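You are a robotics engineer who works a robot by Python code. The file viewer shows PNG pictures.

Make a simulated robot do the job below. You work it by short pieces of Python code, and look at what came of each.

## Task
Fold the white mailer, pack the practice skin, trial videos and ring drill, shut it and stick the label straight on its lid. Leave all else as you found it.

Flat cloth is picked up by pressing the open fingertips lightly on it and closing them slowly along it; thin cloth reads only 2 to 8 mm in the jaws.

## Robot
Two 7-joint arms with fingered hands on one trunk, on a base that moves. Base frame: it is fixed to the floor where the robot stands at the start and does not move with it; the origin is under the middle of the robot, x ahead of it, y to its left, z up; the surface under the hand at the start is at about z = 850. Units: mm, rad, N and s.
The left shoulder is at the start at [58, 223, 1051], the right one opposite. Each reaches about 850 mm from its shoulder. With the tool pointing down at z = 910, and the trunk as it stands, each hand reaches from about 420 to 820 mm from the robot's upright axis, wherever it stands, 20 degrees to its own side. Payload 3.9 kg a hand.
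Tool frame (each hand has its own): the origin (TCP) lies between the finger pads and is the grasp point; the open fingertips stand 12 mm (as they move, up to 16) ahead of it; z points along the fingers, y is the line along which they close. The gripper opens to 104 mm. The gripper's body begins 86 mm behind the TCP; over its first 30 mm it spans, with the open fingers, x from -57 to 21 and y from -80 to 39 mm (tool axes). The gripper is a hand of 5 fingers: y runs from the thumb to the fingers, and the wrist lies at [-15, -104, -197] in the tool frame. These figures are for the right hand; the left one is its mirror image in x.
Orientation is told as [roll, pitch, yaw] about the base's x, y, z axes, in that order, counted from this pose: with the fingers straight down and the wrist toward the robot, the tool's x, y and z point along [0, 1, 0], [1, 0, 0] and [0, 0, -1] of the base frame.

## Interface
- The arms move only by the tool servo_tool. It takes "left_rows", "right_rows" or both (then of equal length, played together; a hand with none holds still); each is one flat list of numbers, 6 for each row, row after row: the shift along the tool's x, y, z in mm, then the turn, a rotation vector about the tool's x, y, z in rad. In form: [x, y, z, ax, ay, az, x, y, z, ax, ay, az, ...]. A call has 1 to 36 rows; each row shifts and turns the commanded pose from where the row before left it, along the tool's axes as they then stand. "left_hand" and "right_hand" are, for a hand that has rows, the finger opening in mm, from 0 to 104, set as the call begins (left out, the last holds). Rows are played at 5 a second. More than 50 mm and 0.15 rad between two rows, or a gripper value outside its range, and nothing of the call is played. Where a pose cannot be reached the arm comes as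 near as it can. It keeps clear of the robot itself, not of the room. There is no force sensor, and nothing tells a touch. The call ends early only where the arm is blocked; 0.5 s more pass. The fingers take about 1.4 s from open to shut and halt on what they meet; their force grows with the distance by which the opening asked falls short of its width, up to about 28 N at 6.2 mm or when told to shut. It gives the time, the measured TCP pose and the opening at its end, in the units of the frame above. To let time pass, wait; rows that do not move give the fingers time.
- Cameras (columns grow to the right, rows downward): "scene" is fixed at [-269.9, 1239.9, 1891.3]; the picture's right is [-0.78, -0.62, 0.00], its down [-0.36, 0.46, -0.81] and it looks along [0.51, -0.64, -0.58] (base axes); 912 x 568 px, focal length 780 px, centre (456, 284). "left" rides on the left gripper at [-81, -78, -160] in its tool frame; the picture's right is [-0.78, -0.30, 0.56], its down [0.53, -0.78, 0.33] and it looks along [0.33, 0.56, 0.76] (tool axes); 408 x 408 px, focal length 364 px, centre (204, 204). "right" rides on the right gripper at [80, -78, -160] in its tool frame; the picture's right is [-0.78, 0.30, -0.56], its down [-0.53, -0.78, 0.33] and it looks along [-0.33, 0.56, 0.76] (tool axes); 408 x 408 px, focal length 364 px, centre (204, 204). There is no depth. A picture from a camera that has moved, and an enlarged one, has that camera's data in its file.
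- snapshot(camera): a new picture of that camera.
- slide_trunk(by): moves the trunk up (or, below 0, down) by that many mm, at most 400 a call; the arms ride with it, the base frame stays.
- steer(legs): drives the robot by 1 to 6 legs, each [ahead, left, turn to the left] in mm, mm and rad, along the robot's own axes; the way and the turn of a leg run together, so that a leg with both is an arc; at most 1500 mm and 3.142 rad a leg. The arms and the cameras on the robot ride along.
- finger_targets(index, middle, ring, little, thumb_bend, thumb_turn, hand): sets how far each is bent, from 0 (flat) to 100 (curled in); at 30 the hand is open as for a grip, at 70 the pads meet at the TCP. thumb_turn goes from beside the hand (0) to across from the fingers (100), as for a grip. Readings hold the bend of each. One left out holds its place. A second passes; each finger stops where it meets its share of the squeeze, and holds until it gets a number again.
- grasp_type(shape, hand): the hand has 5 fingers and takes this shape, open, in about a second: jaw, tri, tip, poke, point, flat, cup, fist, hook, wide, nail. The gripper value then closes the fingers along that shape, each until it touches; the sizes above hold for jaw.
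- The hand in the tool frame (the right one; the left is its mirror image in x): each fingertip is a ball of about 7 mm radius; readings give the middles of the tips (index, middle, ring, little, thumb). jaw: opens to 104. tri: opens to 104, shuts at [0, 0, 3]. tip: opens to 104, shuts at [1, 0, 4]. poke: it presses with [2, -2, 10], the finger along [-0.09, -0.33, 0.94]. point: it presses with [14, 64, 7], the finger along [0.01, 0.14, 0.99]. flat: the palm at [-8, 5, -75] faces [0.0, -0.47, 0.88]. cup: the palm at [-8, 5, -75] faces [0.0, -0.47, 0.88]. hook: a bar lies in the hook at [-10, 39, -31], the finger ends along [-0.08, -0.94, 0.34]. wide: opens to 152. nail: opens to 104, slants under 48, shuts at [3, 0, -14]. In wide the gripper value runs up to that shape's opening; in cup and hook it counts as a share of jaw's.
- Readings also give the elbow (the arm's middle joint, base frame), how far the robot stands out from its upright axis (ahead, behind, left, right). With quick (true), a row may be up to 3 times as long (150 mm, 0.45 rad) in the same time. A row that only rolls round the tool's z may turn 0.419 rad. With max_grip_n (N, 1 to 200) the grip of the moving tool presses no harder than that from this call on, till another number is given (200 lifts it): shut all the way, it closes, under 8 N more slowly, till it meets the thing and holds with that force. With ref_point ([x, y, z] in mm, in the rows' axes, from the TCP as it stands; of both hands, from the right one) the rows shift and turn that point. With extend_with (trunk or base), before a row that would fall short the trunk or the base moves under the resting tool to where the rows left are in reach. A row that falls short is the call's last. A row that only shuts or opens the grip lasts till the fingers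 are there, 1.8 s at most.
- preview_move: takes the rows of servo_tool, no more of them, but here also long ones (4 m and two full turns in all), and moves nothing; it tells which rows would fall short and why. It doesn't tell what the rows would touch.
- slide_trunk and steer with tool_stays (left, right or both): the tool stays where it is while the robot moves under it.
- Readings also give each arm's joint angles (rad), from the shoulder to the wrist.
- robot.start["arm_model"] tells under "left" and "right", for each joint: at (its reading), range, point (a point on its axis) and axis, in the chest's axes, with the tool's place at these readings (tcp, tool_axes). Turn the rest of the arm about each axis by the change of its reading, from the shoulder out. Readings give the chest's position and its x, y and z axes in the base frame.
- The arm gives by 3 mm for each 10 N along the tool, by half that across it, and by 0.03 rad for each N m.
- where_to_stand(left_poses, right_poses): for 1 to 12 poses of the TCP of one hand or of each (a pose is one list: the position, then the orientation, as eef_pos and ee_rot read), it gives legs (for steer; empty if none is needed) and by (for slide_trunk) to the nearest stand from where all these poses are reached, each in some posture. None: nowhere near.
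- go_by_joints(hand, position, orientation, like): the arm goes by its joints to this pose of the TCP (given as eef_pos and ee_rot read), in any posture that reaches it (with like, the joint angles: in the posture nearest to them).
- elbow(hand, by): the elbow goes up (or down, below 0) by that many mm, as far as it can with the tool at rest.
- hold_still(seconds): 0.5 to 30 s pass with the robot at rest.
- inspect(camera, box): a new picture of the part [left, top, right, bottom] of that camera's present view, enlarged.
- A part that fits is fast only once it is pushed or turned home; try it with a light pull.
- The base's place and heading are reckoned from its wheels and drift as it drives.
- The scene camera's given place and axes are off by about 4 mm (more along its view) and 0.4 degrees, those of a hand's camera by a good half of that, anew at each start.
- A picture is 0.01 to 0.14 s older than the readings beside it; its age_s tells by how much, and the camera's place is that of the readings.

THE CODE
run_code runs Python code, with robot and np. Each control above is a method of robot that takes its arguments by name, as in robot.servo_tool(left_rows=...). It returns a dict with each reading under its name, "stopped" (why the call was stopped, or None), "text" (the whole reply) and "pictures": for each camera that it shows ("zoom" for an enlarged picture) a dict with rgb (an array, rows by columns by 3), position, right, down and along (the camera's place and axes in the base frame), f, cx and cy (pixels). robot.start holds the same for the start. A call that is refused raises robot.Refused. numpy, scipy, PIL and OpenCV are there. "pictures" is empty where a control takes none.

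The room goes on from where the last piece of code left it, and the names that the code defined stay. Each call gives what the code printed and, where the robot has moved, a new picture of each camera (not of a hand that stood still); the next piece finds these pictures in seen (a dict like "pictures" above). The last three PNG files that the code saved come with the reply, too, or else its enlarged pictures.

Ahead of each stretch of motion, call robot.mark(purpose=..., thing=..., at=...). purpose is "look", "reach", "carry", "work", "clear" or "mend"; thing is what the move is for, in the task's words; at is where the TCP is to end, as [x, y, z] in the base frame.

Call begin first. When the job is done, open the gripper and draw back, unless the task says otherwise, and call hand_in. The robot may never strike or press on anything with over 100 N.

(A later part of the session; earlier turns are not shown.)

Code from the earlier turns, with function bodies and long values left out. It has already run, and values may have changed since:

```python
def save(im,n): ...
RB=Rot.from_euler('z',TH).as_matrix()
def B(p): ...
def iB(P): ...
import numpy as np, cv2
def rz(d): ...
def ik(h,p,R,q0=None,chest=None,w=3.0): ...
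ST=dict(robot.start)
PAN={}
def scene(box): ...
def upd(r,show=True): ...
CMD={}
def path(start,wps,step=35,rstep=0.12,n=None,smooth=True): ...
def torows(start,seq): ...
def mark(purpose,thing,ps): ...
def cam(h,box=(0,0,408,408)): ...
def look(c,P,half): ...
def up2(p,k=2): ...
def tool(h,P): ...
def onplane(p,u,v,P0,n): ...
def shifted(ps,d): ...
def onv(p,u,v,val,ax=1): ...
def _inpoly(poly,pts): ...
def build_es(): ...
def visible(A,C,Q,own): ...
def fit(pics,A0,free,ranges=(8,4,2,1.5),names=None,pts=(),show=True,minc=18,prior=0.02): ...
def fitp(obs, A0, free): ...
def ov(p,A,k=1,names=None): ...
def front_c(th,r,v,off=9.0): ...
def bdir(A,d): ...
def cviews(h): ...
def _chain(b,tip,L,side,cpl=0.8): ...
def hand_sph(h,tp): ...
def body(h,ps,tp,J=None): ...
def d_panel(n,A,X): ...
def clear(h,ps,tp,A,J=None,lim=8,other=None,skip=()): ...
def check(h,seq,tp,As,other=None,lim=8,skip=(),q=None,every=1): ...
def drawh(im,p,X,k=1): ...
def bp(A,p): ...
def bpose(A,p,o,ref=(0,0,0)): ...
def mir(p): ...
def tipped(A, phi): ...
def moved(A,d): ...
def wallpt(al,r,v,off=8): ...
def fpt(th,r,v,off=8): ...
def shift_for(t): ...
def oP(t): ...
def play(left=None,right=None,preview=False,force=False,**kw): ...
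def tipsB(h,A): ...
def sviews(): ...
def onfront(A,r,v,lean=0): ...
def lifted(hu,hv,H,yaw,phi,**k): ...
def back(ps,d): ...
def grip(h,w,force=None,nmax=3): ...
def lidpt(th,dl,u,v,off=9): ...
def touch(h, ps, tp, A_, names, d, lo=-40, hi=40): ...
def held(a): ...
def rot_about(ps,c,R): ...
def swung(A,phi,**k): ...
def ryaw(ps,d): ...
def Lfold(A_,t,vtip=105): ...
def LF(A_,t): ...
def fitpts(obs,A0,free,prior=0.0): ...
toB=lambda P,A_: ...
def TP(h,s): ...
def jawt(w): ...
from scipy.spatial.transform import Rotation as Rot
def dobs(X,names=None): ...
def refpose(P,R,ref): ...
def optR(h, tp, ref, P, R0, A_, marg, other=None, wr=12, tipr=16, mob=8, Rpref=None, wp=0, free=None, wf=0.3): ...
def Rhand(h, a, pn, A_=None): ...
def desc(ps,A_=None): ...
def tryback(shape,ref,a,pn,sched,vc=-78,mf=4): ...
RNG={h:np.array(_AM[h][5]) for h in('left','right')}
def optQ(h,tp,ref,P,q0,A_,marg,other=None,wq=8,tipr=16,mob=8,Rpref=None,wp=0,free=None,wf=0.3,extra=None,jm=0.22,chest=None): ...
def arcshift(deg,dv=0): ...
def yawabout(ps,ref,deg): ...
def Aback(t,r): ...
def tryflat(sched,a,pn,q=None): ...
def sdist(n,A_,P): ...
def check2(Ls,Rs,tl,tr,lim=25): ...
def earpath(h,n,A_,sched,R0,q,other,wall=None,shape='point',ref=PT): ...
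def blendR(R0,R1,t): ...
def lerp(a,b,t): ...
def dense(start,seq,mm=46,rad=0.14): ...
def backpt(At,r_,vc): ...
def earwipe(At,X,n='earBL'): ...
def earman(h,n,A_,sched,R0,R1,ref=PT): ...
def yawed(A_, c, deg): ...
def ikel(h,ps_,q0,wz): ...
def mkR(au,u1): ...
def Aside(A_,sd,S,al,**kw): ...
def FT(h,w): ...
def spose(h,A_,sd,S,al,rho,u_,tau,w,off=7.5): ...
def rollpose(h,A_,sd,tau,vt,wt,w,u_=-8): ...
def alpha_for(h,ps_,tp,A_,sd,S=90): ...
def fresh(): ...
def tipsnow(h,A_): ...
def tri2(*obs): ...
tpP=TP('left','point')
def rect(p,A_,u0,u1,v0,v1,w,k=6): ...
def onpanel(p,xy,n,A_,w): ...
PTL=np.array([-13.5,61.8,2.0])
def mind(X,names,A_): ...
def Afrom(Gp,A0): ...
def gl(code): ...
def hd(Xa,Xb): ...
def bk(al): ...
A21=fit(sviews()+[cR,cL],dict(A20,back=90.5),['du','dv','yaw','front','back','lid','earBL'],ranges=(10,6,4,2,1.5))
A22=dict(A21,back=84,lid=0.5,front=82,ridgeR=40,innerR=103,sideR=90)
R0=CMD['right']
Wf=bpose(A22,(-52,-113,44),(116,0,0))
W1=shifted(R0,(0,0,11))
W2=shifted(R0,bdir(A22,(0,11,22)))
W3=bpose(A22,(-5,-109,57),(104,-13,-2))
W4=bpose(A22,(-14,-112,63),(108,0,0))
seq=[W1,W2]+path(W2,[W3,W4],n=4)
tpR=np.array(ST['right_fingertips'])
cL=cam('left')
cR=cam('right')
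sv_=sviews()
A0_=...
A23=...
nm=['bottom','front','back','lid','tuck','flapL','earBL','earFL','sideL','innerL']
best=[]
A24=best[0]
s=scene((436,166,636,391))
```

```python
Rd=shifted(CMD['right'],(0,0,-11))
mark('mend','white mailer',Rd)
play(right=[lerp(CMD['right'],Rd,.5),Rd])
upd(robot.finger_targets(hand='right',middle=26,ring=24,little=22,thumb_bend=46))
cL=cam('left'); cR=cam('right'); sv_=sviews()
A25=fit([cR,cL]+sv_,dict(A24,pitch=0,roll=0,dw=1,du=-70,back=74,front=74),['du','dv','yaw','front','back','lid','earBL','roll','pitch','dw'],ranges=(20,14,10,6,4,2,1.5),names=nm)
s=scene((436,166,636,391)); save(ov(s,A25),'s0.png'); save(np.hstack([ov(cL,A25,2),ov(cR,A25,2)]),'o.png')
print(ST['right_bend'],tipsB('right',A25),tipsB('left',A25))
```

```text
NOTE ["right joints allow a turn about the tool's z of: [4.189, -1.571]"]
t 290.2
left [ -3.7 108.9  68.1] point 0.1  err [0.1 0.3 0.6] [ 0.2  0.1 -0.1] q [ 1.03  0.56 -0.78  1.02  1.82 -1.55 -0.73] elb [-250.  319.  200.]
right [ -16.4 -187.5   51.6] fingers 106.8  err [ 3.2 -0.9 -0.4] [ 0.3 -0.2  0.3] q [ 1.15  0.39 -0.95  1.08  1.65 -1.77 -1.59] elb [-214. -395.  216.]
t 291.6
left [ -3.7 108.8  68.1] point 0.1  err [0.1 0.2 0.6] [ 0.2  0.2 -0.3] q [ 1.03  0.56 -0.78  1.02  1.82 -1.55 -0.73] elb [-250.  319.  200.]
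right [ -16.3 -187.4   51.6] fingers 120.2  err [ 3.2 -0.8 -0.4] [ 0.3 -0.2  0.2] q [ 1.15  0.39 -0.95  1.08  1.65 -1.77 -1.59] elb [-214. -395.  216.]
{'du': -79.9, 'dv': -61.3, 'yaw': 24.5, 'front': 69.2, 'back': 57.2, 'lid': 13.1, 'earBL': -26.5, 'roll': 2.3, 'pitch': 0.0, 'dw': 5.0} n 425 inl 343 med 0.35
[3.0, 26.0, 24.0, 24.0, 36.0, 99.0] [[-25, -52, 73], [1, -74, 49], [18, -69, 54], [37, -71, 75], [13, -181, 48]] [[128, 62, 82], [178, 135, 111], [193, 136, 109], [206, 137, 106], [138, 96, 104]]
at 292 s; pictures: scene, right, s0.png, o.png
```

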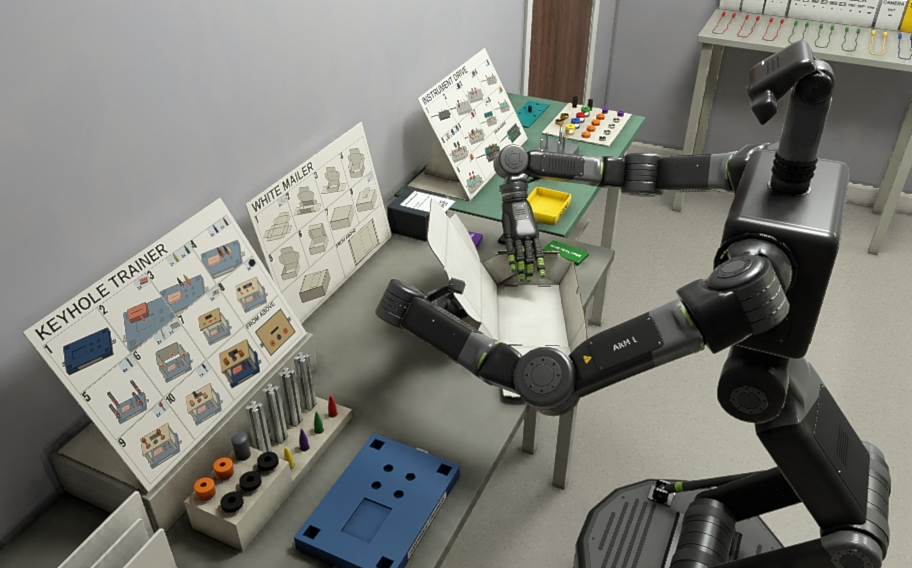

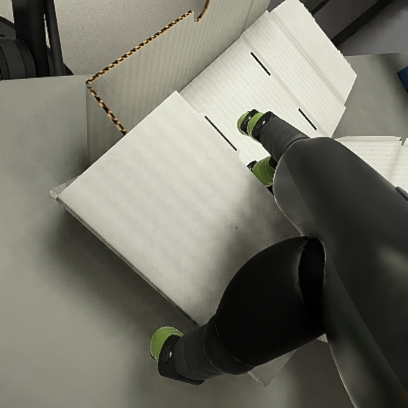

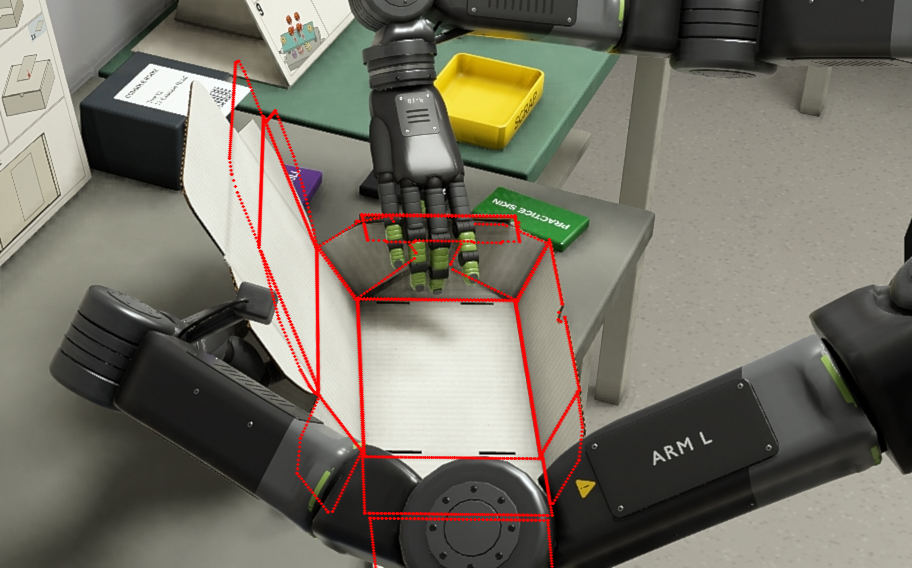

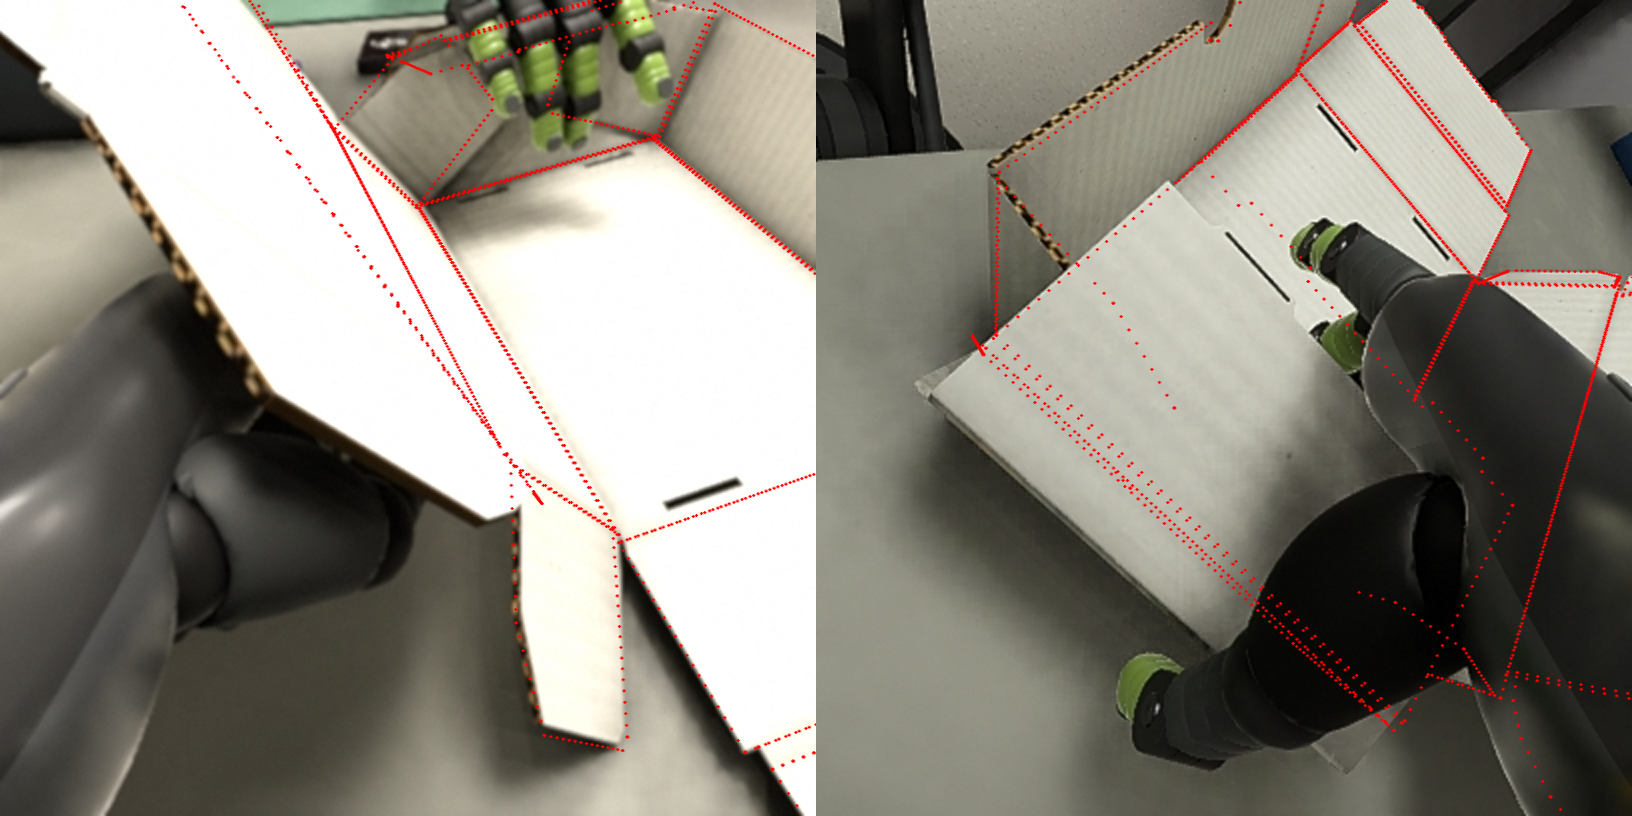

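```python
A25=fit([cR,cL]+sv_,dict(A25,lid=-3,back=56),['du','dv','yaw','front','back','lid','earBL','flapL','roll','pitch','dw'],ranges=(10,6,4,2,1.5),names=nm)
A25=fit([cR,cL]+sv_,dict(A25,sideR=52,ridgeR=24,innerR=80),['sideR','ridgeR','innerR'],ranges=(14,10,6,4,2,1.5),names=['sideR','ridgeR','innerR'])
Au=dict(A25,du=-62,dv=-75,yaw=25,roll=0,pitch=0,dw=1,front=90,back=90,lid=0,sideR=90,ridgeR=90,innerR=90,earFR=90,earBR=90)
tp6=np.array([[5,87,-16],[-11,10,4],[-27,5,0],[-42,10,-12],[0,-10,3]],float)
for dl in (115,):
  R6=bpose(Au,(-44,-113,44),(dl,0,0))
  q,e,JR=ik('right',R6[0],R6[1],q0=np.array(ST['right_joint angles'])); print(e,np.round(q,2))
  XR=body('right',R6,tp6,JR)
  res=[]
  for uu in (20,35,50):
   for yaw in range(-110,-39,10):
    for tilt in (0,10,20,30,40):
     for roll in (-10,0,10,20,30):
        ps=bpose(Au,(uu,-111,81),(yaw,tilt,roll),PTL)
        X=body('left',ps,tpP); tipc=iB(ps[0]+ps[1]@PTL); m=np.linalg.norm(X[:,:3]-tipc,axis=1)>22
        d=min(mind(X[m],['front','lid','flapL','flapR','tuck','back'],Au).values()); h_=hd(X,XR)
        if d<2 or h_<2: continue
        q,e,J=ik('left',ps[0],ps[1],q0=np.array([1.1,0.3,-1.2,1.7,0.9,-1.3,0.6]))
        if e>1.5: continue
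        X=body('left',ps,tpP,J); h_=hd(X,XR)
        res.append((round(min(d,h_)),round(h_),round(d),uu,yaw,tilt,roll,round(float(-ps[1][2,2]),2),np.round(q,2).tolist()))
  res.sort(key=lambda r_:-r_[0])
  for r_ in res[:15]: print(r_)
save(ov(scene((436,166,636,391)),A25),'s0.png')
```

```text
{'du': -81.1, 'dv': -62.0, 'yaw': 24.0, 'front': 69.7, 'back': 57.0, 'lid': 2.2, 'earBL': -25.9, 'flapL': 6.5, 'roll': 2.3, 'pitch': 0.2, 'dw': 4.9} n 622 inl 517 med 0.4
{'sideR': 46.5, 'ridgeR': 102.5, 'innerR': -7.5} n 54 inl 40 med 0.5
0.018719976250119407 [ 1.35  0.5  -1.45  1.19  2.   -1.62 -1.77]
(9, 9, 9, 50, -60, 40, 30, 0.66, [0.74, 0.41, -1.22, 1.84, -0.36, -0.79, 0.66])
(8, 11, 8, 50, -60, 20, 10, 0.93, [0.97, 0.38, -1.24, 1.85, 0.26, -1.09, 0.72])
(7, 7, 7, 35, -70, 30, 10, 0.85, [0.8, 0.46, -1.13, 1.84, 0.26, -0.72, 0.5])
(7, 14, 7, 50, -60, 30, 10, 0.85, [0.8, 0.4, -1.16, 1.86, 0.04, -0.9, 0.72])
(7, 7, 10, 50, -60, 30, 20, 0.81, [0.85, 0.39, -1.24, 1.87, -0.06, -0.98, 0.68])
(7, 7, 7, 50, -50, 20, -10, 0.93, [0.85, 0.36, -1.12, 1.85, 0.26, -1.07, 0.97])
(7, 10, 7, 50, -50, 40, 10, 0.75, [0.68, 0.35, -1.2, 1.84, -0.41, -0.93, 1.0])
(6, 7, 6, 35, -70, 40, 20, 0.72, [0.64, 0.44, -1.04, 1.81, 0.0, -0.51, 0.4])
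(6, 6, 9, 35, -60, 40, 10, 0.75, [0.58, 0.38, -1.04, 1.85, -0.22, -0.69, 0.72])
(6, 13, 6, 50, -60, 40, 20, 0.72, [0.67, 0.4, -1.12, 1.83, -0.28, -0.72, 0.69])
(5, 5, 6, 35, -70, 20, 10, 0.93, [0.97, 0.43, -1.21, 1.84, 0.43, -0.94, 0.51])
(5, 11, 5, 35, -70, 40, 10, 0.75, [0.62, 0.43, -0.99, 1.79, 0.14, -0.48, 0.41])
(5, 5, 6, 35, -60, 40, 0, 0.77, [0.51, 0.35, -0.94, 1.84, -0.11, -0.62, 0.71])
(5, 18, 5, 50, -60, 40, 0, 0.77, [0.53, 0.35, -0.92, 1.8, -0.06, -0.59, 0.68])
(5, 17, 5, 50, -60, 40, 10, 0.75, [0.59, 0.38, -1.01, 1.82, -0.18, -0.65, 0.68])
at 292 s; pictures: s0.png
```

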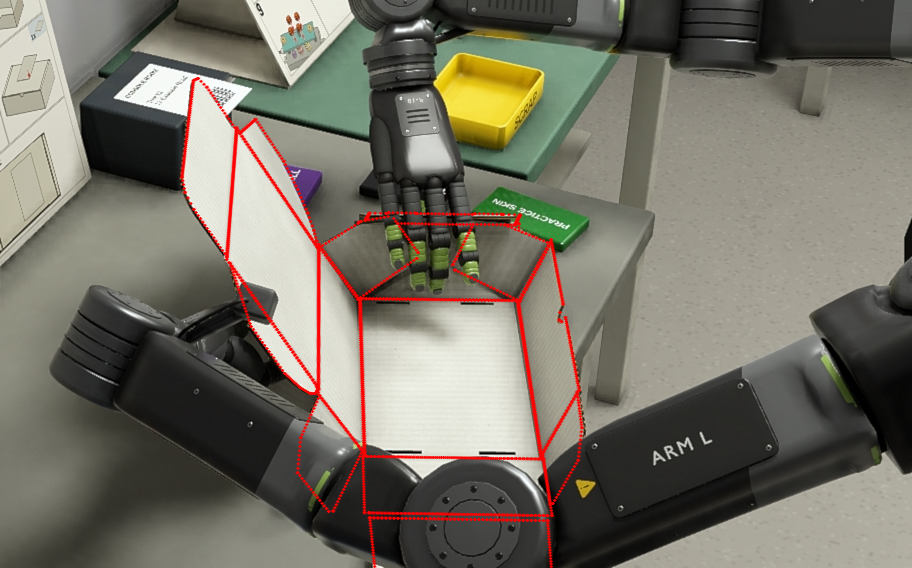

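```python
Au=dict(A25,roll=0,pitch=0,dw=1,back=90,lid=0,flapL=6,earBL=-26,front=70)
qL=np.array(ST['left_joint angles']); rg=np.array(RNG['left'])
def tpthumb(yt):
    t=TP('left','point').copy(); t[0]=[-11,61,2]; t[4]=[0,yt,3]; return t
def twopose(Pi_,Pt_,tp,phi):
    a=tp[0]-tp[4]; a/=np.linalg.norm(a); b=Pi_-Pt_; b/=np.linalg.norm(b)
    def fr(a,z):
        z=z-a*(a@z); z/=np.linalg.norm(z); return np.c_[np.cross(a,z),a,z]
    Ft=fr(a,np.array([0,0,1.])); Fw=fr(b,np.array([0,0,-1.]))
    Rw=Rot.from_rotvec(b*np.radians(phi)).as_matrix()@Fw@Ft.T
    Rb=RB@Rw
    return (B(Pt_)-Rb@tp[4],Rb)
res=[]
for (vi,wi) in ((100,50),(100,65),(102,80),(85,60),(85,75)):
  for (ut,vt) in ((64,140),(64,155),(64,170),(55,160),(55,175),(64,182)):
    Pi_=bp(Au,(80,vi,wi)); Pt_=bp(Au,(ut,vt,10)); d=np.linalg.norm(Pi_-Pt_)
    yt=61-np.sqrt(d*d-122)
    if yt>-2 or yt<-58: continue
    tp=tpthumb(yt)
    for phi in (-55,-45,-35,-25,-15,15,25,35,45,55):
        ps=twopose(Pi_,Pt_,tp,phi)
        X=body('left',ps,tp); m=(np.linalg.norm(X[:,:3]-Pi_,axis=1)>18)
        dd=mind(X[m],['flapL','lid','earBL','back'],Au); k_=min(dd,key=dd.get)
        m2=np.linalg.norm(X[:,:3]-Pt_,axis=1)>25; tb=(X[m2,2]-X[m2,3]).min()
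        if dd[k_]<0 or tb<6: continue
        q,e,J=ik('left',ps[0],ps[1],q0=qL)
        if e>1: continue
        X=body('left',ps,tp,J)
        res.append((round(dd[k_]),k_,round(tb),(vi,wi),(ut,vt),phi,round(yt),round(float(np.min(np.minimum(q-rg[:,0],rg[:,1]-q))),2),np.round(q,2).tolist()))
res.sort(key=lambda r_:-r_[0])
for r_ in res[:25]: print(r_)
save(np.zeros((8,8,3),np.uint8),'o.png')
```

```text
(3, 'earBL', 13, (85, 75), (64, 182), -55, -56, 0.41, [0.69, 0.51, -0.5, 0.96, 2.16, -1.6, -0.86])
(2, 'earBL', 9, (85, 75), (64, 170), -55, -47, 0.41, [0.65, 0.49, -0.45, 0.96, 2.16, -1.59, -0.9])
(1, 'earBL', 12, (85, 60), (64, 182), -55, -49, 0.44, [0.7, 0.54, -0.56, 0.99, 2.13, -1.56, -0.77])
(0, 'flapL', 8, (100, 65), (55, 160), -15, -23, 0.63, [-0.0, 0.54, -0.05, 1.89, 1.56, -0.82, -0.73])
at 292 s; pictures: o.png
```

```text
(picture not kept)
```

```python
A25.update(sideR=50,ridgeR=20,innerR=77,earFR=58,earBR=55)
Af=dict(A25,roll=0,pitch=0,dw=1,back=78,lid=0)
tpH=np.array([[6,64,1],[-11,69,-1],[-28,67,-2],[-45,58,-19],[0,-75,-5]],float)
Rh=bpose(Af,(-22,-56,4.0),(99,-13,4),tpH[0])
print([np.round(toB(iB(Rh[0]+Rh[1]@t),Af),1).tolist() for t in tpH])
qR=np.array(ST['right_joint angles'])
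Rs=path(CMD['right'],[Rh],n=4)
check('right',Rs,tpH,A25,lim=8,q=qR)
oB=(-90,8,-30)
La=path(CMD['left'],[bpose(Af,(95,80,80),oB,PTL)],n=5)
check('left',La,tpP,[dict(Af,back=b_) for b_ in np.linspace(61,79,5)],lim=8,q=qL)
save(np.zeros((8,8,3),np.uint8),'o.png')
```

```text
[[-22.0, -56.0, 4.0], [-6.0, -48.1, 3.6], [11.1, -47.1, 3.9], [29.9, -49.1, 21.2], [7.4, -187.1, 40.6]]
0  [ 1.3  0.5 -1.4  1.1  1.9 -1.5 -1.6] elb [-206. -415.  261.] idx-innerR:1 mid-innerR:6 ring-innerR:2 lit-innerR:-1 palm-innerR:7
1  [ 1.4  0.5 -1.5  1.2  1.9 -1.5 -1.5] elb [-203. -415.  272.] idx-innerR:2 mid-innerR:6 ring-innerR:3 lit-innerR:1 palm-innerR:-1
2  [ 1.4  0.5 -1.5  1.2  1.9 -1.4 -1.4] elb [-202. -413.  275.] idx-bottom:4 mid-bottom:4 ring-bottom:5 lit-innerR:7 palm-innerR:-4 idx-table:8 mid-table:8
3  [ 1.4  0.4 -1.6  1.3  1.8 -1.4 -1.4] elb [-200. -409.  275.] idx-bottom:-8 mid-bottom:-8 ring-bottom:-8 palm-innerR:-6 idx-table:-4 mid-table:-4 ring-table:-4
0  [ 1.1  0.6 -0.9  1.1  1.9 -1.5 -0.7] elb [-257.  337.  209.] idx-lid:-3 thumb-lid:-6 palm-lid:7 idx-flapL:4 thumb-flapL:-5 palm-flapL:1
1  [ 1.   0.7 -0.9  1.1  2.  -1.4 -0.7] elb [-265.  347.  210.] idx-lid:-1 thumb-lid:-3 thumb-flapL:-3 palm-flapL:8
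2  [ 1.   0.7 -0.9  1.2  2.  -1.4 -0.7] elb [-273.  356.  207.] idx-lid:-0 thumb-lid:-0 thumb-flapL:-0
3  [ 1.   0.7 -0.9  1.3  2.  -1.4 -0.6] elb [-281.  363.  204.] idx-lid:1 thumb-lid:3 thumb-flapL:2
4  [ 1.   0.7 -0.9  1.3  1.9 -1.4 -0.6] elb [-290.  369.  201.] idx-back:8 idx-lid:1 thumb-lid:6 thumb-flapL:4
at 292 s; pictures: o.png
```

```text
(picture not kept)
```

```python
mark('mend','bottom of the mailer',Rh)
upd(robot.finger_targets(hand='right',index=26,middle=23,ring=24,little=24,thumb_bend=26),show=False)
Rs=path(CMD['right'],[Rh],n=4)
play(left=[CMD['left']]*3+La,right=Rs+[Rh]*4)
cL=cam('left'); cR=cam('right'); sv_=sviews()
A26=fit([cR,cL]+sv_,Af,['du','dv','yaw','front','back','lid','earBL'],ranges=(20,14,10,6,4,2,1.5),names=nm)
s=scene((436,166,636,391)); save(ov(s,A26),'s0.png'); save(np.hstack([ov(cL,A26,2),ov(cR,A26,2)]),'o.png')
print(ST['right_bend'],tipsB('right',A26),tipsB('left',A26))
```

```text
NOTE ["left joints allow a turn about the tool's z of: [1.047, -3.491]", "right joints allow a turn about the tool's z of: [2.618, -1.745]"]
t 295.0
left [-44.3 108.5  68.1] point 0.1  err [ 0.  -0.9  0.6] [ 0.2 -0.2  0.2] q [ 0.89  0.7  -0.73  1.34  1.83 -1.43 -0.56] elb [-292.  359.  180.]
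right [ -36.  -167.5   26.3] fingers 110.3  err [2.5 2.8 7.4] [2.1 0.6 0.1] q [ 1.14  0.38 -1.07  1.25  1.52 -1.69 -1.36] elb [-212. -395.  207.]
{'du': -93.2, 'dv': -49.9, 'yaw': 24.9, 'front': 70.2, 'back': 71.3, 'lid': 2.8, 'earBL': -13.1} n 446 inl 389 med 0.26
[27.0, 22.0, 24.0, 24.0, 23.0, 99.0] [[-14, -72, 14], [1, -58, 10], [20, -60, 14], [38, -60, 34], [15, -191, 38]] [[103, 61, 82], [148, 138, 112], [163, 140, 109], [175, 141, 107], [110, 96, 104]]
at 295 s; pictures: scene, right, left, s0.png, o.png
```

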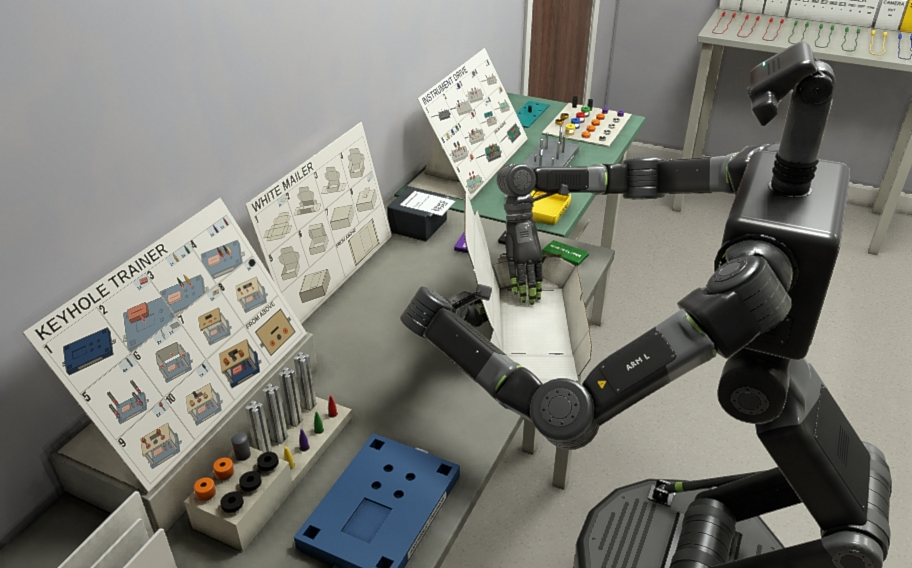

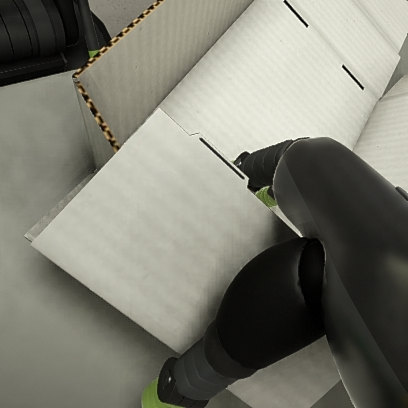

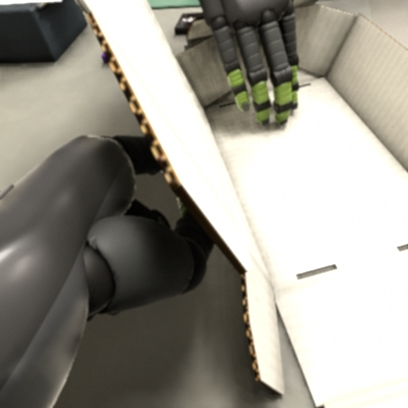

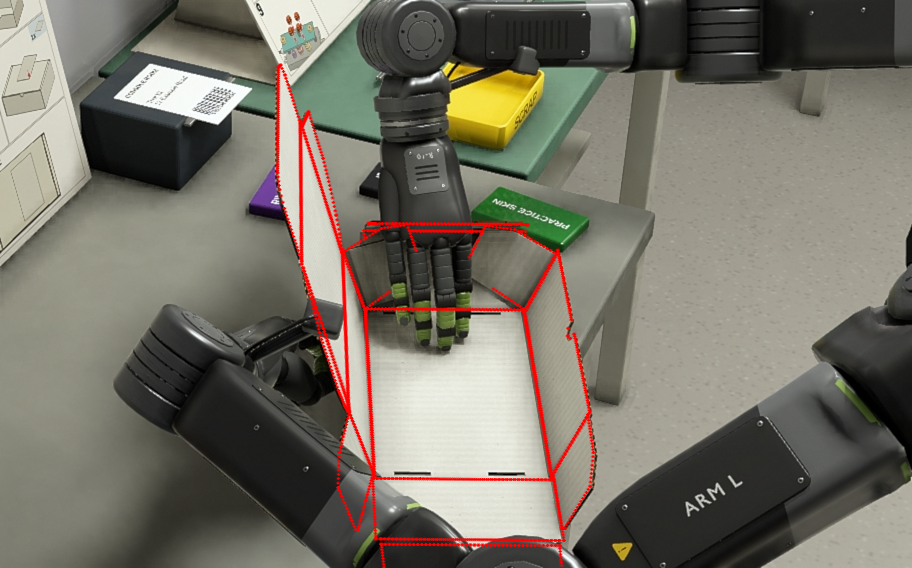

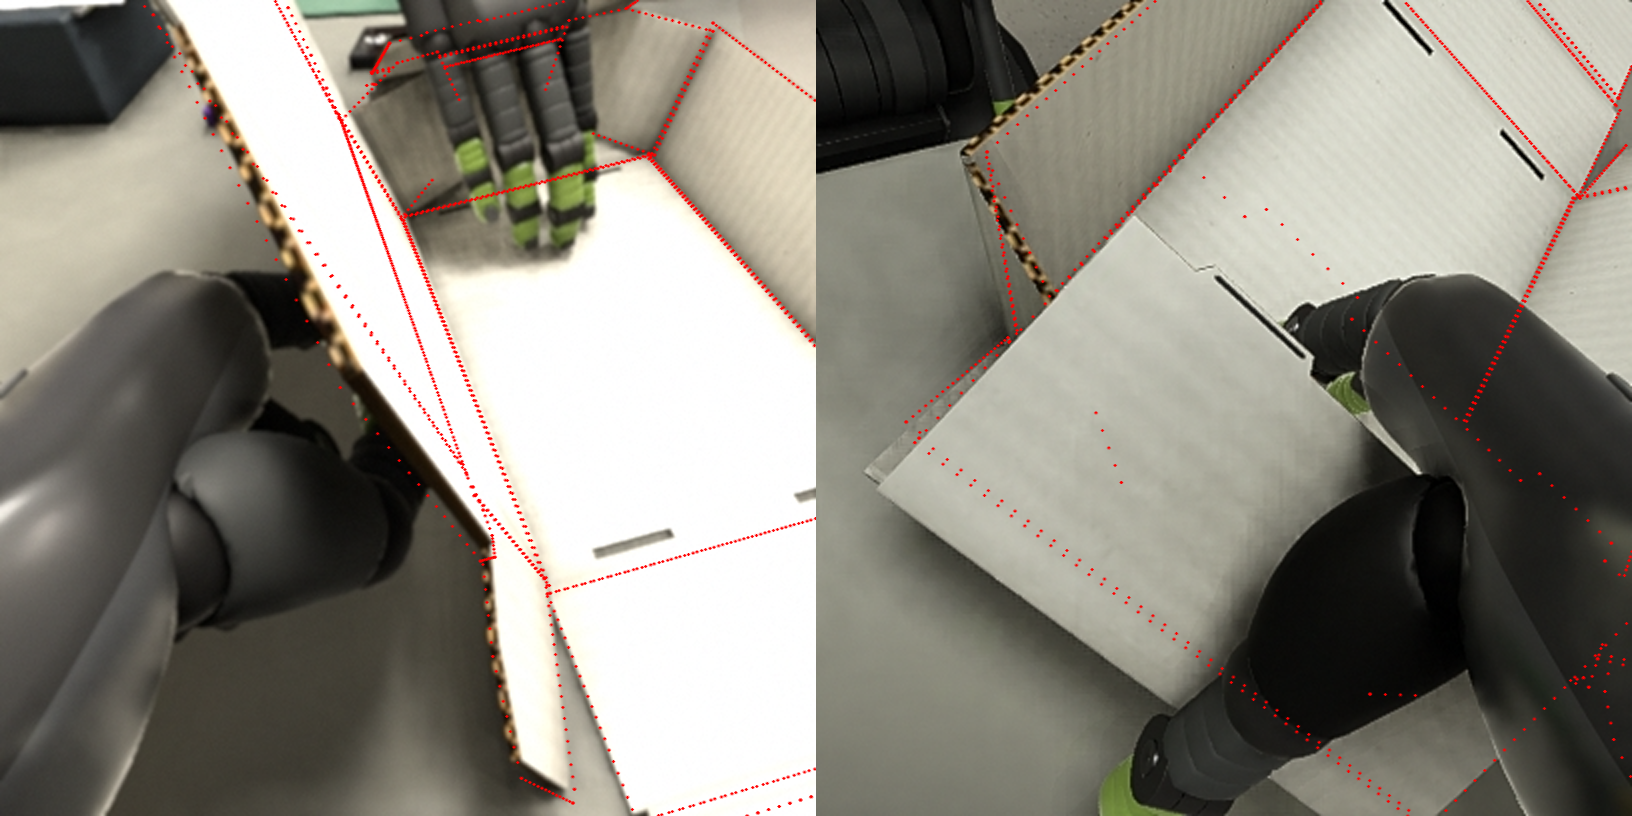

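```python
Au=dict(A26,back=90,lid=2,flapL=8,earBL=-22,front=70)
qL=np.array(ST['left_joint angles'])
def thz(yt): return 3 if yt>-55 else 3-(-55-yt)*0.45
def tpthumb(yt):
    t=TP('left','point').copy(); t[0]=[-12,61,2]; t[4]=[0,yt,thz(yt)]; return t
res=[]
for (vi,wi) in ((100,65),(100,80),(108,88),(116,95),(122,105)):
  for (ut,vt) in ((58,180),(58,200),(58,215),(58,230),(40,200),(40,215)):
    Pi_=bp(Au,(79.5-(wi>75)*(wi-73)*0.03-(vi>104)*(vi-104)*0.14,vi,wi)); Pt_=bp(Au,(ut,vt,10)); d=np.linalg.norm(Pi_-Pt_)
    yt=61-np.sqrt(d*d-150)
    if yt>-2 or yt<-78: continue
    tp=tpthumb(yt)
    for phi in (-45,-35,-25,-15,-5):
        ps=twopose(Pi_,Pt_,tp,phi)
        X=body('left',ps,tp); m=(np.linalg.norm(X[:,:3]-Pi_,axis=1)>18)
        dd=mind(X[m],['flapL','lid','earBL','back'],Au); k_=min(dd,key=dd.get)
        m2=np.linalg.norm(X[:,:3]-Pt_,axis=1)>25; tb=(X[m2,2]-X[m2,3]).min()
        if dd[k_]<0 or tb<4: continue
        q,e,J=ik('left',ps[0],ps[1],q0=qL)
        if e>1: continue
        X=body('left',ps,tp,J); m2=np.linalg.norm(X[:,:3]-Pt_,axis=1)>60
        res.append((round(dd[k_]),k_,round(tb),round((X[m2,2]-X[m2,3]).min()),(vi,wi),(ut,vt),phi,round(yt),round(float(np.min(np.minimum(q-rg[:,0],rg[:,1]-q))),2),np.round(q,2).tolist()))
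res.sort(key=lambda r_:-r_[0])
for r_ in res[:30]: print(r_)
print(ST['left_bend'],ST['left_fingertips'],ST['right_fingertips'])
save(np.zeros((8,8,3),np.uint8),'o.png')
```

```text
(8, 'flapL', 16, 6, (122, 105), (58, 215), -25, -73, 0.74, [0.15, 0.53, 0.05, 1.61, 1.98, -1.27, -0.99])
(6, 'earBL', 13, -3, (122, 105), (58, 200), -25, -63, 0.74, [0.13, 0.48, 0.09, 1.61, 1.98, -1.26, -1.04])
(6, 'flapL', 17, -7, (122, 105), (40, 215), -25, -76, 0.72, [0.01, 0.47, 0.14, 1.79, 1.86, -1.1, -0.89])
(5, 'flapL', 16, 1, (116, 95), (58, 200), -15, -59, 0.73, [0.04, 0.53, 0.08, 1.78, 1.83, -1.08, -0.97])
(5, 'flapL', 18, 10, (116, 95), (58, 215), -15, -70, 0.74, [0.07, 0.57, 0.05, 1.78, 1.83, -1.1, -0.93])
(5, 'earBL', 16, -4, (116, 95), (40, 200), -25, -64, 0.68, [-0.01, 0.5, 0.1, 1.83, 1.79, -1.03, -0.83])
(5, 'earBL', 19, 4, (116, 95), (40, 215), -25, -74, 0.71, [0.03, 0.55, 0.07, 1.8, 1.81, -1.06, -0.8])
(5, 'flapL', 14, -11, (122, 105), (58, 200), -15, -63, 0.76, [0.03, 0.44, 0.15, 1.75, 1.88, -1.14, -1.06])
(5, 'earBL', 15, 15, (122, 105), (58, 215), -35, -73, 0.62, [0.26, 0.54, -0.04, 1.45, 2.08, -1.39, -0.97])
(5, 'flapL', 17, -2, (122, 105), (58, 215), -15, -73, 0.76, [0.06, 0.5, 0.12, 1.75, 1.88, -1.15, -1.02])
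(5, 'flapL', 14, -16, (122, 105), (40, 200), -25, -67, 0.7, [-0.03, 0.42, 0.17, 1.82, 1.84, -1.07, -0.93])
(4, 'flapL', 22, 18, (108, 88), (40, 215), -15, -76, 0.57, [-0.02, 0.63, 0.0, 1.94, 1.64, -0.88, -0.71])
(4, 'earBL', 16, -3, (122, 105), (40, 215), -35, -76, 0.78, [0.1, 0.49, 0.09, 1.65, 1.96, -1.23, -0.87])
(3, 'earBL', 18, 16, (116, 95), (58, 215), -25, -70, 0.78, [0.17, 0.59, -0.01, 1.63, 1.94, -1.22, -0.92])
(3, 'flapL', 20, 4, (116, 95), (40, 215), -15, -74, 0.58, [-0.06, 0.55, 0.09, 1.94, 1.68, -0.92, -0.8])
(3, 'flapL', 8, -25, (122, 105), (58, 180), -15, -51, 0.74, [-0.02, 0.34, 0.21, 1.75, 1.9, -1.11, -1.16])
(3, 'earBL', 13, -12, (122, 105), (40, 200), -35, -67, 0.81, [0.06, 0.43, 0.14, 1.67, 1.95, -1.2, -0.91])
(3, 'flapL', 18, -9, (122, 105), (40, 215), -15, -76, 0.59, [-0.08, 0.46, 0.16, 1.92, 1.74, -0.96, -0.9])
(2, 'flapL', 18, 12, (108, 88), (58, 200), -5, -61, 0.58, [-0.02, 0.6, 0.03, 1.94, 1.65, -0.88, -0.87])
(2, 'flapL', 21, 20, (108, 88), (58, 215), -5, -72, 0.59, [0.01, 0.64, 0.0, 1.92, 1.66, -0.9, -0.86])
(2, 'flapL', 19, 12, (108, 88), (40, 200), -15, -65, 0.54, [-0.06, 0.59, 0.03, 1.97, 1.61, -0.84, -0.7])
(2, 'flapL', 16, -3, (116, 95), (58, 200), -5, -59, 0.6, [-0.06, 0.5, 0.12, 1.92, 1.71, -0.94, -0.98])
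(2, 'flapL', 19, 5, (116, 95), (58, 215), -5, -70, 0.61, [-0.02, 0.55, 0.09, 1.91, 1.71, -0.96, -0.95])
(2, 'flapL', 17, -3, (116, 95), (40, 200), -15, -64, 0.55, [-0.1, 0.5, 0.11, 1.97, 1.66, -0.87, -0.82])
(2, 'earBL', 12, 7, (122, 105), (58, 200), -35, -63, 0.62, [0.23, 0.51, 0.0, 1.45, 2.08, -1.39, -1.02])
(2, 'flapL', 17, -9, (122, 105), (58, 215), -5, -73, 0.63, [-0.04, 0.46, 0.16, 1.88, 1.77, -1.02, -1.05])
(1, 'earBL', 20, 22, (108, 88), (58, 215), -15, -72, 0.72, [0.11, 0.63, -0.03, 1.79, 1.79, -1.05, -0.86])
(1, 'earBL', 15, 8, (116, 95), (58, 200), -25, -59, 0.79, [0.14, 0.55, 0.02, 1.64, 1.94, -1.22, -0.95])
(1, 'flapL', 14, -17, (122, 105), (58, 200), -5, -63, 0.63, [-0.07, 0.41, 0.19, 1.88, 1.78, -1.0, -1.1])
(1, 'flapL', 15, -16, (122, 105), (40, 200), -15, -67, 0.57, [-0.12, 0.4, 0.18, 1.95, 1.73, -0.91, -0.95])
[28.0, 100.0, 100.0, 100.0, 99.0, 87.0] [[-12.8, 62.5, 0.0], [10.5, -7.4, -57.7], [24.8, -9.0, -63.1], [36.7, -9.8, -67.4], [-18.2, 31.4, -27.2]] [[6.3, 62.1, 1.1], [-10.5, 74.0, 1.9], [-28.0, 67.9, -1.9], [-45.0, 61.8, -22.3], [-3.0, -63.0, -0.1]]
at 295 s; pictures: o.png
```

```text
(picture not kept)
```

```python
import inspect as _i
p=robot.snapshot(camera='scene')['pictures']['scene']
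from PIL import Image
Image.fromarray(p['rgb']).save('s0.png')
z=scene((400,160,680,335))
print(type(z))
```

```text
<class 'dict'>
at 295 s; pictures: s0.png
```

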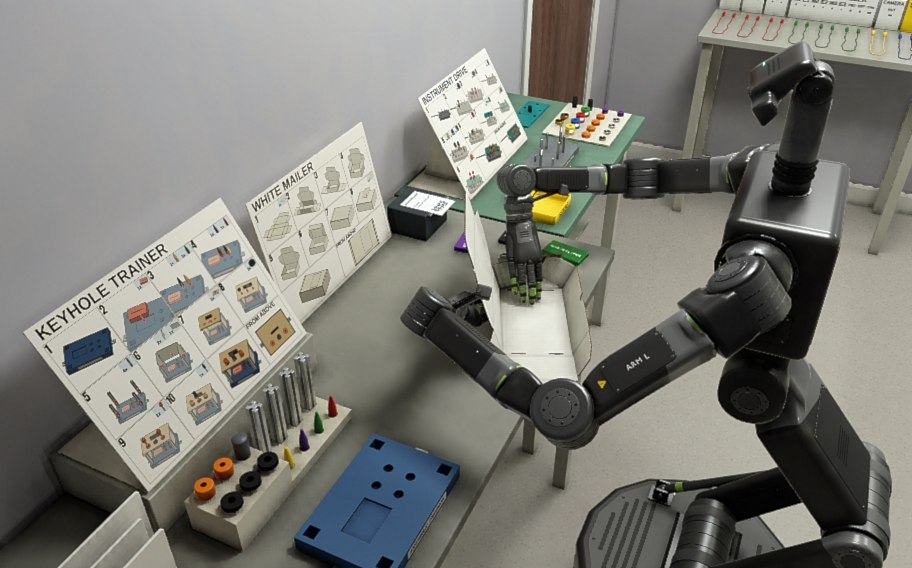

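```python
z=scene((420,170,640,400)); save(z['rgb'],'a.png')
l=robot.snapshot(camera='left')['pictures']['left']; r=robot.snapshot(camera='right')['pictures']['right']
im=np.hstack([l['rgb'],r['rgb']]); Image.fromarray(im).resize((1632,816),Image.LANCZOS).save('b.png')
print(tipsB('left',A26)); print(tipsB('right',A26))
print(ST['left_bend'],ST['right_bend'],ST['left_joint angles'],ST['right_joint angles'])
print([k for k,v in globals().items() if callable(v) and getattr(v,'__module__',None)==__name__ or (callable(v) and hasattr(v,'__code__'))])
```

```text
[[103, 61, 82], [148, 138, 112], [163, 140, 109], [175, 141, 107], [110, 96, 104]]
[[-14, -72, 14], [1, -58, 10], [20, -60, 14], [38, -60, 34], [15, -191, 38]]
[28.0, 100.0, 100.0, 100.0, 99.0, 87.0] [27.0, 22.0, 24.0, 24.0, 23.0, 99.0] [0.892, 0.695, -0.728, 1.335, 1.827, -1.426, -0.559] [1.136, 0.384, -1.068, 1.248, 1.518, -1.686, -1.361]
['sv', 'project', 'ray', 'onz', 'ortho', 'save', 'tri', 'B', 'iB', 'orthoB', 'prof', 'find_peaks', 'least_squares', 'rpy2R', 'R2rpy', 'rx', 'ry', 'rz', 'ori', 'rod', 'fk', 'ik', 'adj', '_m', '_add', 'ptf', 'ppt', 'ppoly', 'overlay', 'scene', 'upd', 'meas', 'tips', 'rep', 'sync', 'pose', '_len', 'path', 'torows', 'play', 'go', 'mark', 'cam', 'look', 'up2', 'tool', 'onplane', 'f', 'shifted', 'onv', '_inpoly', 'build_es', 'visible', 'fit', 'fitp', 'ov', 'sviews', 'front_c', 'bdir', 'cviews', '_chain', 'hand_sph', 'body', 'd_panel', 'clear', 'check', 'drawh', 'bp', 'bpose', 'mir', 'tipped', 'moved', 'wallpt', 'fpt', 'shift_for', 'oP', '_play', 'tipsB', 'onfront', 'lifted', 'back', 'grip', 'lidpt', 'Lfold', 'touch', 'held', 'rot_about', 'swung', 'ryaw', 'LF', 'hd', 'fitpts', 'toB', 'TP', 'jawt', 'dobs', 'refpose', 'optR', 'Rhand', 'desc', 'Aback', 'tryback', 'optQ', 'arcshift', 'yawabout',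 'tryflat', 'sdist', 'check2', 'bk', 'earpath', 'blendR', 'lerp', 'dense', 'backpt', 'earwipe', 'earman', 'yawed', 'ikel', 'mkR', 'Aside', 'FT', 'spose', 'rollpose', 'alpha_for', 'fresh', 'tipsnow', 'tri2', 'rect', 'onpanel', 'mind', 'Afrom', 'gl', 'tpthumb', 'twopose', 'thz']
at 295 s; pictures: a.png, b.png
```

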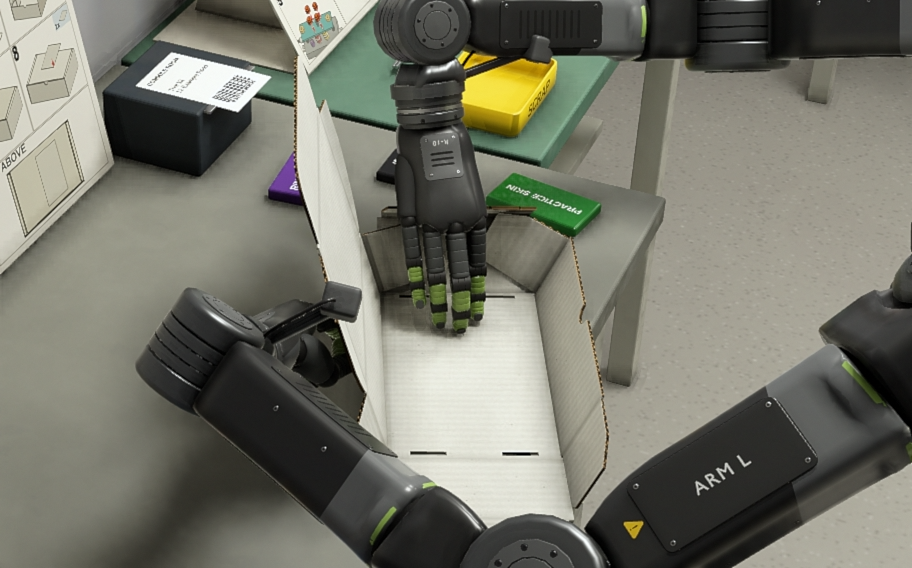

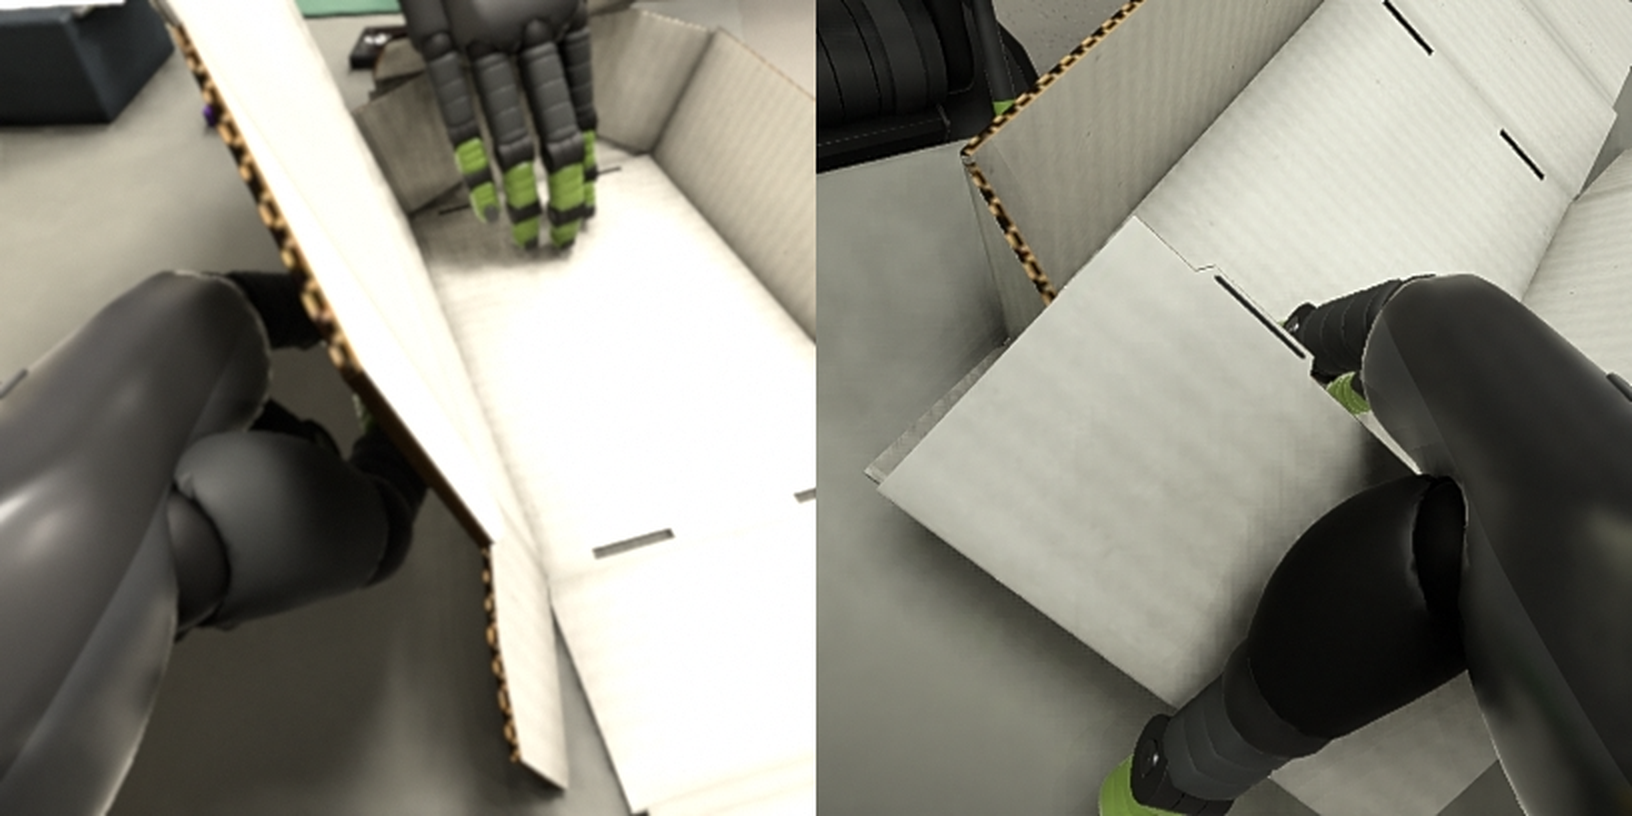

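```python
import time
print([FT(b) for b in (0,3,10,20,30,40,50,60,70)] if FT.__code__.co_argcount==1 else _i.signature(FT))
print(jawt(104),jawt(50),jawt(0))
def Lwall(A_,beta,v,s,t,off=0):
    b=np.radians(beta);t=np.radians(t)
    n=np.array([np.sin(b),0,-np.cos(b)]);up=np.array([np.cos(b),0,np.sin(b)])
    z=-np.array([0,1.,0])*np.cos(t)-up*np.sin(t);y=n;x=np.cross(y,z)
    R=RB@rz(A_['yaw'])@np.c_[x,y,z]
    P=np.array([71.5,v,0.8+1])+up*s+n*off
    return (B(bp(A_,P)),R)
print(bp(A26,(0,0,0)))
A90=dict(A26,back=90,lid=0,flapL=0,earBL=0)
for t in (10,20,30,40):
  for s in (52,60,68):
    o=[]
    for v in (105,95,85,75):
        ps=Lwall(A90,90,v,s,t);X=body('left',ps,TP('left',jawt(2)))
        far=np.linalg.norm(X[:,:3]-iB(ps[0]),axis=1)>52
        m=mind(X[far],['earBL','flapL','lid','sideL','innerL','earFL'],A90)
        o.append([int(round(x)) for x in m.values()]+[int(dobs(X).min())])
    print(t,s,o)
```

```text
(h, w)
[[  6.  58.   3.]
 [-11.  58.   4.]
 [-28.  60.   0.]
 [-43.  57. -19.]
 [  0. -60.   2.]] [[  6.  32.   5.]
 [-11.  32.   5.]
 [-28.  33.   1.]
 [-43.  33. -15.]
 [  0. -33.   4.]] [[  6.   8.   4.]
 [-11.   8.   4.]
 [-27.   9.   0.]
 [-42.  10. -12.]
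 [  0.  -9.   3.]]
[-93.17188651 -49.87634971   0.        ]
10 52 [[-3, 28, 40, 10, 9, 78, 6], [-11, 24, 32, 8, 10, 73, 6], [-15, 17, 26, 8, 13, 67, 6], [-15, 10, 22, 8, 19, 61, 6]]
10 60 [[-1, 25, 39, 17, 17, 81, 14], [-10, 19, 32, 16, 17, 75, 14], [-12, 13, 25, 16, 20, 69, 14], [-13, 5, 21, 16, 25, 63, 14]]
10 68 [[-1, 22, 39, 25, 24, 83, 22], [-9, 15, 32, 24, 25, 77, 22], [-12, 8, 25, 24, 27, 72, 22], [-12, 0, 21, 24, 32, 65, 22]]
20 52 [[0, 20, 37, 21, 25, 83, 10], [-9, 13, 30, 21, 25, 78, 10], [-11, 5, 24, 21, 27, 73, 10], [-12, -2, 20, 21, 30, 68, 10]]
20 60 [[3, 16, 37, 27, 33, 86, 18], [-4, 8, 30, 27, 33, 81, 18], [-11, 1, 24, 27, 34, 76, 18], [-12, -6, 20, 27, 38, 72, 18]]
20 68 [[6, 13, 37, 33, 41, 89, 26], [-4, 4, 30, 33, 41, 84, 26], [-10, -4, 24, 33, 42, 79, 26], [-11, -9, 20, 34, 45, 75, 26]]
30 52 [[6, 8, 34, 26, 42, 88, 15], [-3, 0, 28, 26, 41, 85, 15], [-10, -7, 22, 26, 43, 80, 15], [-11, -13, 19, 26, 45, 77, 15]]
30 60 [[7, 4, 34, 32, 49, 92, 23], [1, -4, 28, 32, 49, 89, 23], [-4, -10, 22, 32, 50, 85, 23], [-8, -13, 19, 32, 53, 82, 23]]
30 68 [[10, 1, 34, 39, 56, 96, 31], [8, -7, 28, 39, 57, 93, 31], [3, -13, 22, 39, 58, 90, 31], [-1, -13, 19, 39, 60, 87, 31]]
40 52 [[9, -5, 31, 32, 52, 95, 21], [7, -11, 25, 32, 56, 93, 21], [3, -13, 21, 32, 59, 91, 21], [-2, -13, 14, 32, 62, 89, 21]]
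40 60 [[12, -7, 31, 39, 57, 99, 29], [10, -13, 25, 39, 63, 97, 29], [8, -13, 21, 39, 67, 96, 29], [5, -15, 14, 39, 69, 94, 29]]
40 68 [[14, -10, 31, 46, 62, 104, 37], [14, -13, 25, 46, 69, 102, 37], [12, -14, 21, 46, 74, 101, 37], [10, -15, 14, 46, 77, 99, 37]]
at 295 s; pictures: none, as the robot has not moved
```

```python
fresh()
L0=CMD['left'];Rl=rz(A26['yaw']).T@RB.T@L0[1]
print('TCP',toB(iB(L0[0]),A26).round(),'\n axes cols x,y,z\n',Rl.round(2),'wrist',toB(iB(L0[0]+L0[1]@[15,-104,-197]),A26).round(),'cam',toB(iB(L0[0]+L0[1]@[-81,-78,-160]),A26).round(),'elbow',toB(iB(np.array(ST['left_elbow'])),A26).round())
qL=np.array(ST['left_joint angles']);print(RNG['left'].round(2).tolist())
for be in (60,71,90):
    G=Lwall(A26,be,102,58,25)
    print(be,'rot',np.degrees(Rot.from_matrix(G[1]@L0[1].T).magnitude()).round(),'wrist',toB(iB(G[0]+G[1]@[15,-104,-197]),A26).round())
    q=qL.copy()
    for ps in dense(L0,[Lwall(A26,be,205,95,25),G]):
        q,e,J=ik('left',ps[0],ps[1],q0=q)
    print(q.round(2),e,toB(iB(J[3]) if np.ndim(J)==2 else J,A26).round())
print(ST['left_shape'],ST['left_width'],tpP)
```

```text
TCP [111. 124.  68.] 
 axes cols x,y,z
 [[ 0.87  0.06 -0.5 ]
 [-0.01 -0.99 -0.13]
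 [-0.5   0.12 -0.86]] wrist [216. 253. 216.] cam [116. 223. 236.] elbow [ -8. 455. 180.]
[[-1.15, 2.97], [-0.4, 2.57], [-2.57, 2.57], [0.03, 2.51], [-2.86, 2.86], [-2.01, 2.01], [-3.0, 3.0]]
60 rot 104.0 wrist [ 45. 287. 164.]
[ 0.21  0.68 -0.3   1.99  0.91 -0.96  1.59] 0.0045328086430586195 [-138.  516.   87.]
71 rot 98.0 wrist [ 15. 287. 156.]
[ 0.08  0.55 -0.19  2.08  0.74 -0.93  1.44] 0.00720894435695364 [-178.  500.   59.]
90 rot 90.0 wrist [-32. 287. 129.]
[-0.1   0.34 -0.08  2.16  0.58 -0.76  1.08] 0.01281454533480845 [-254.  469.   30.]
point 0.1 [[-13.5  61.8  -0.5]
 [  9.9  -8.8 -57. ]
 [ 23.9  -9.6 -61.8]
 [ 37.   -9.  -66.6]
 [-18.   30.8 -27.3]]
at 295 s; pictures: scene
```

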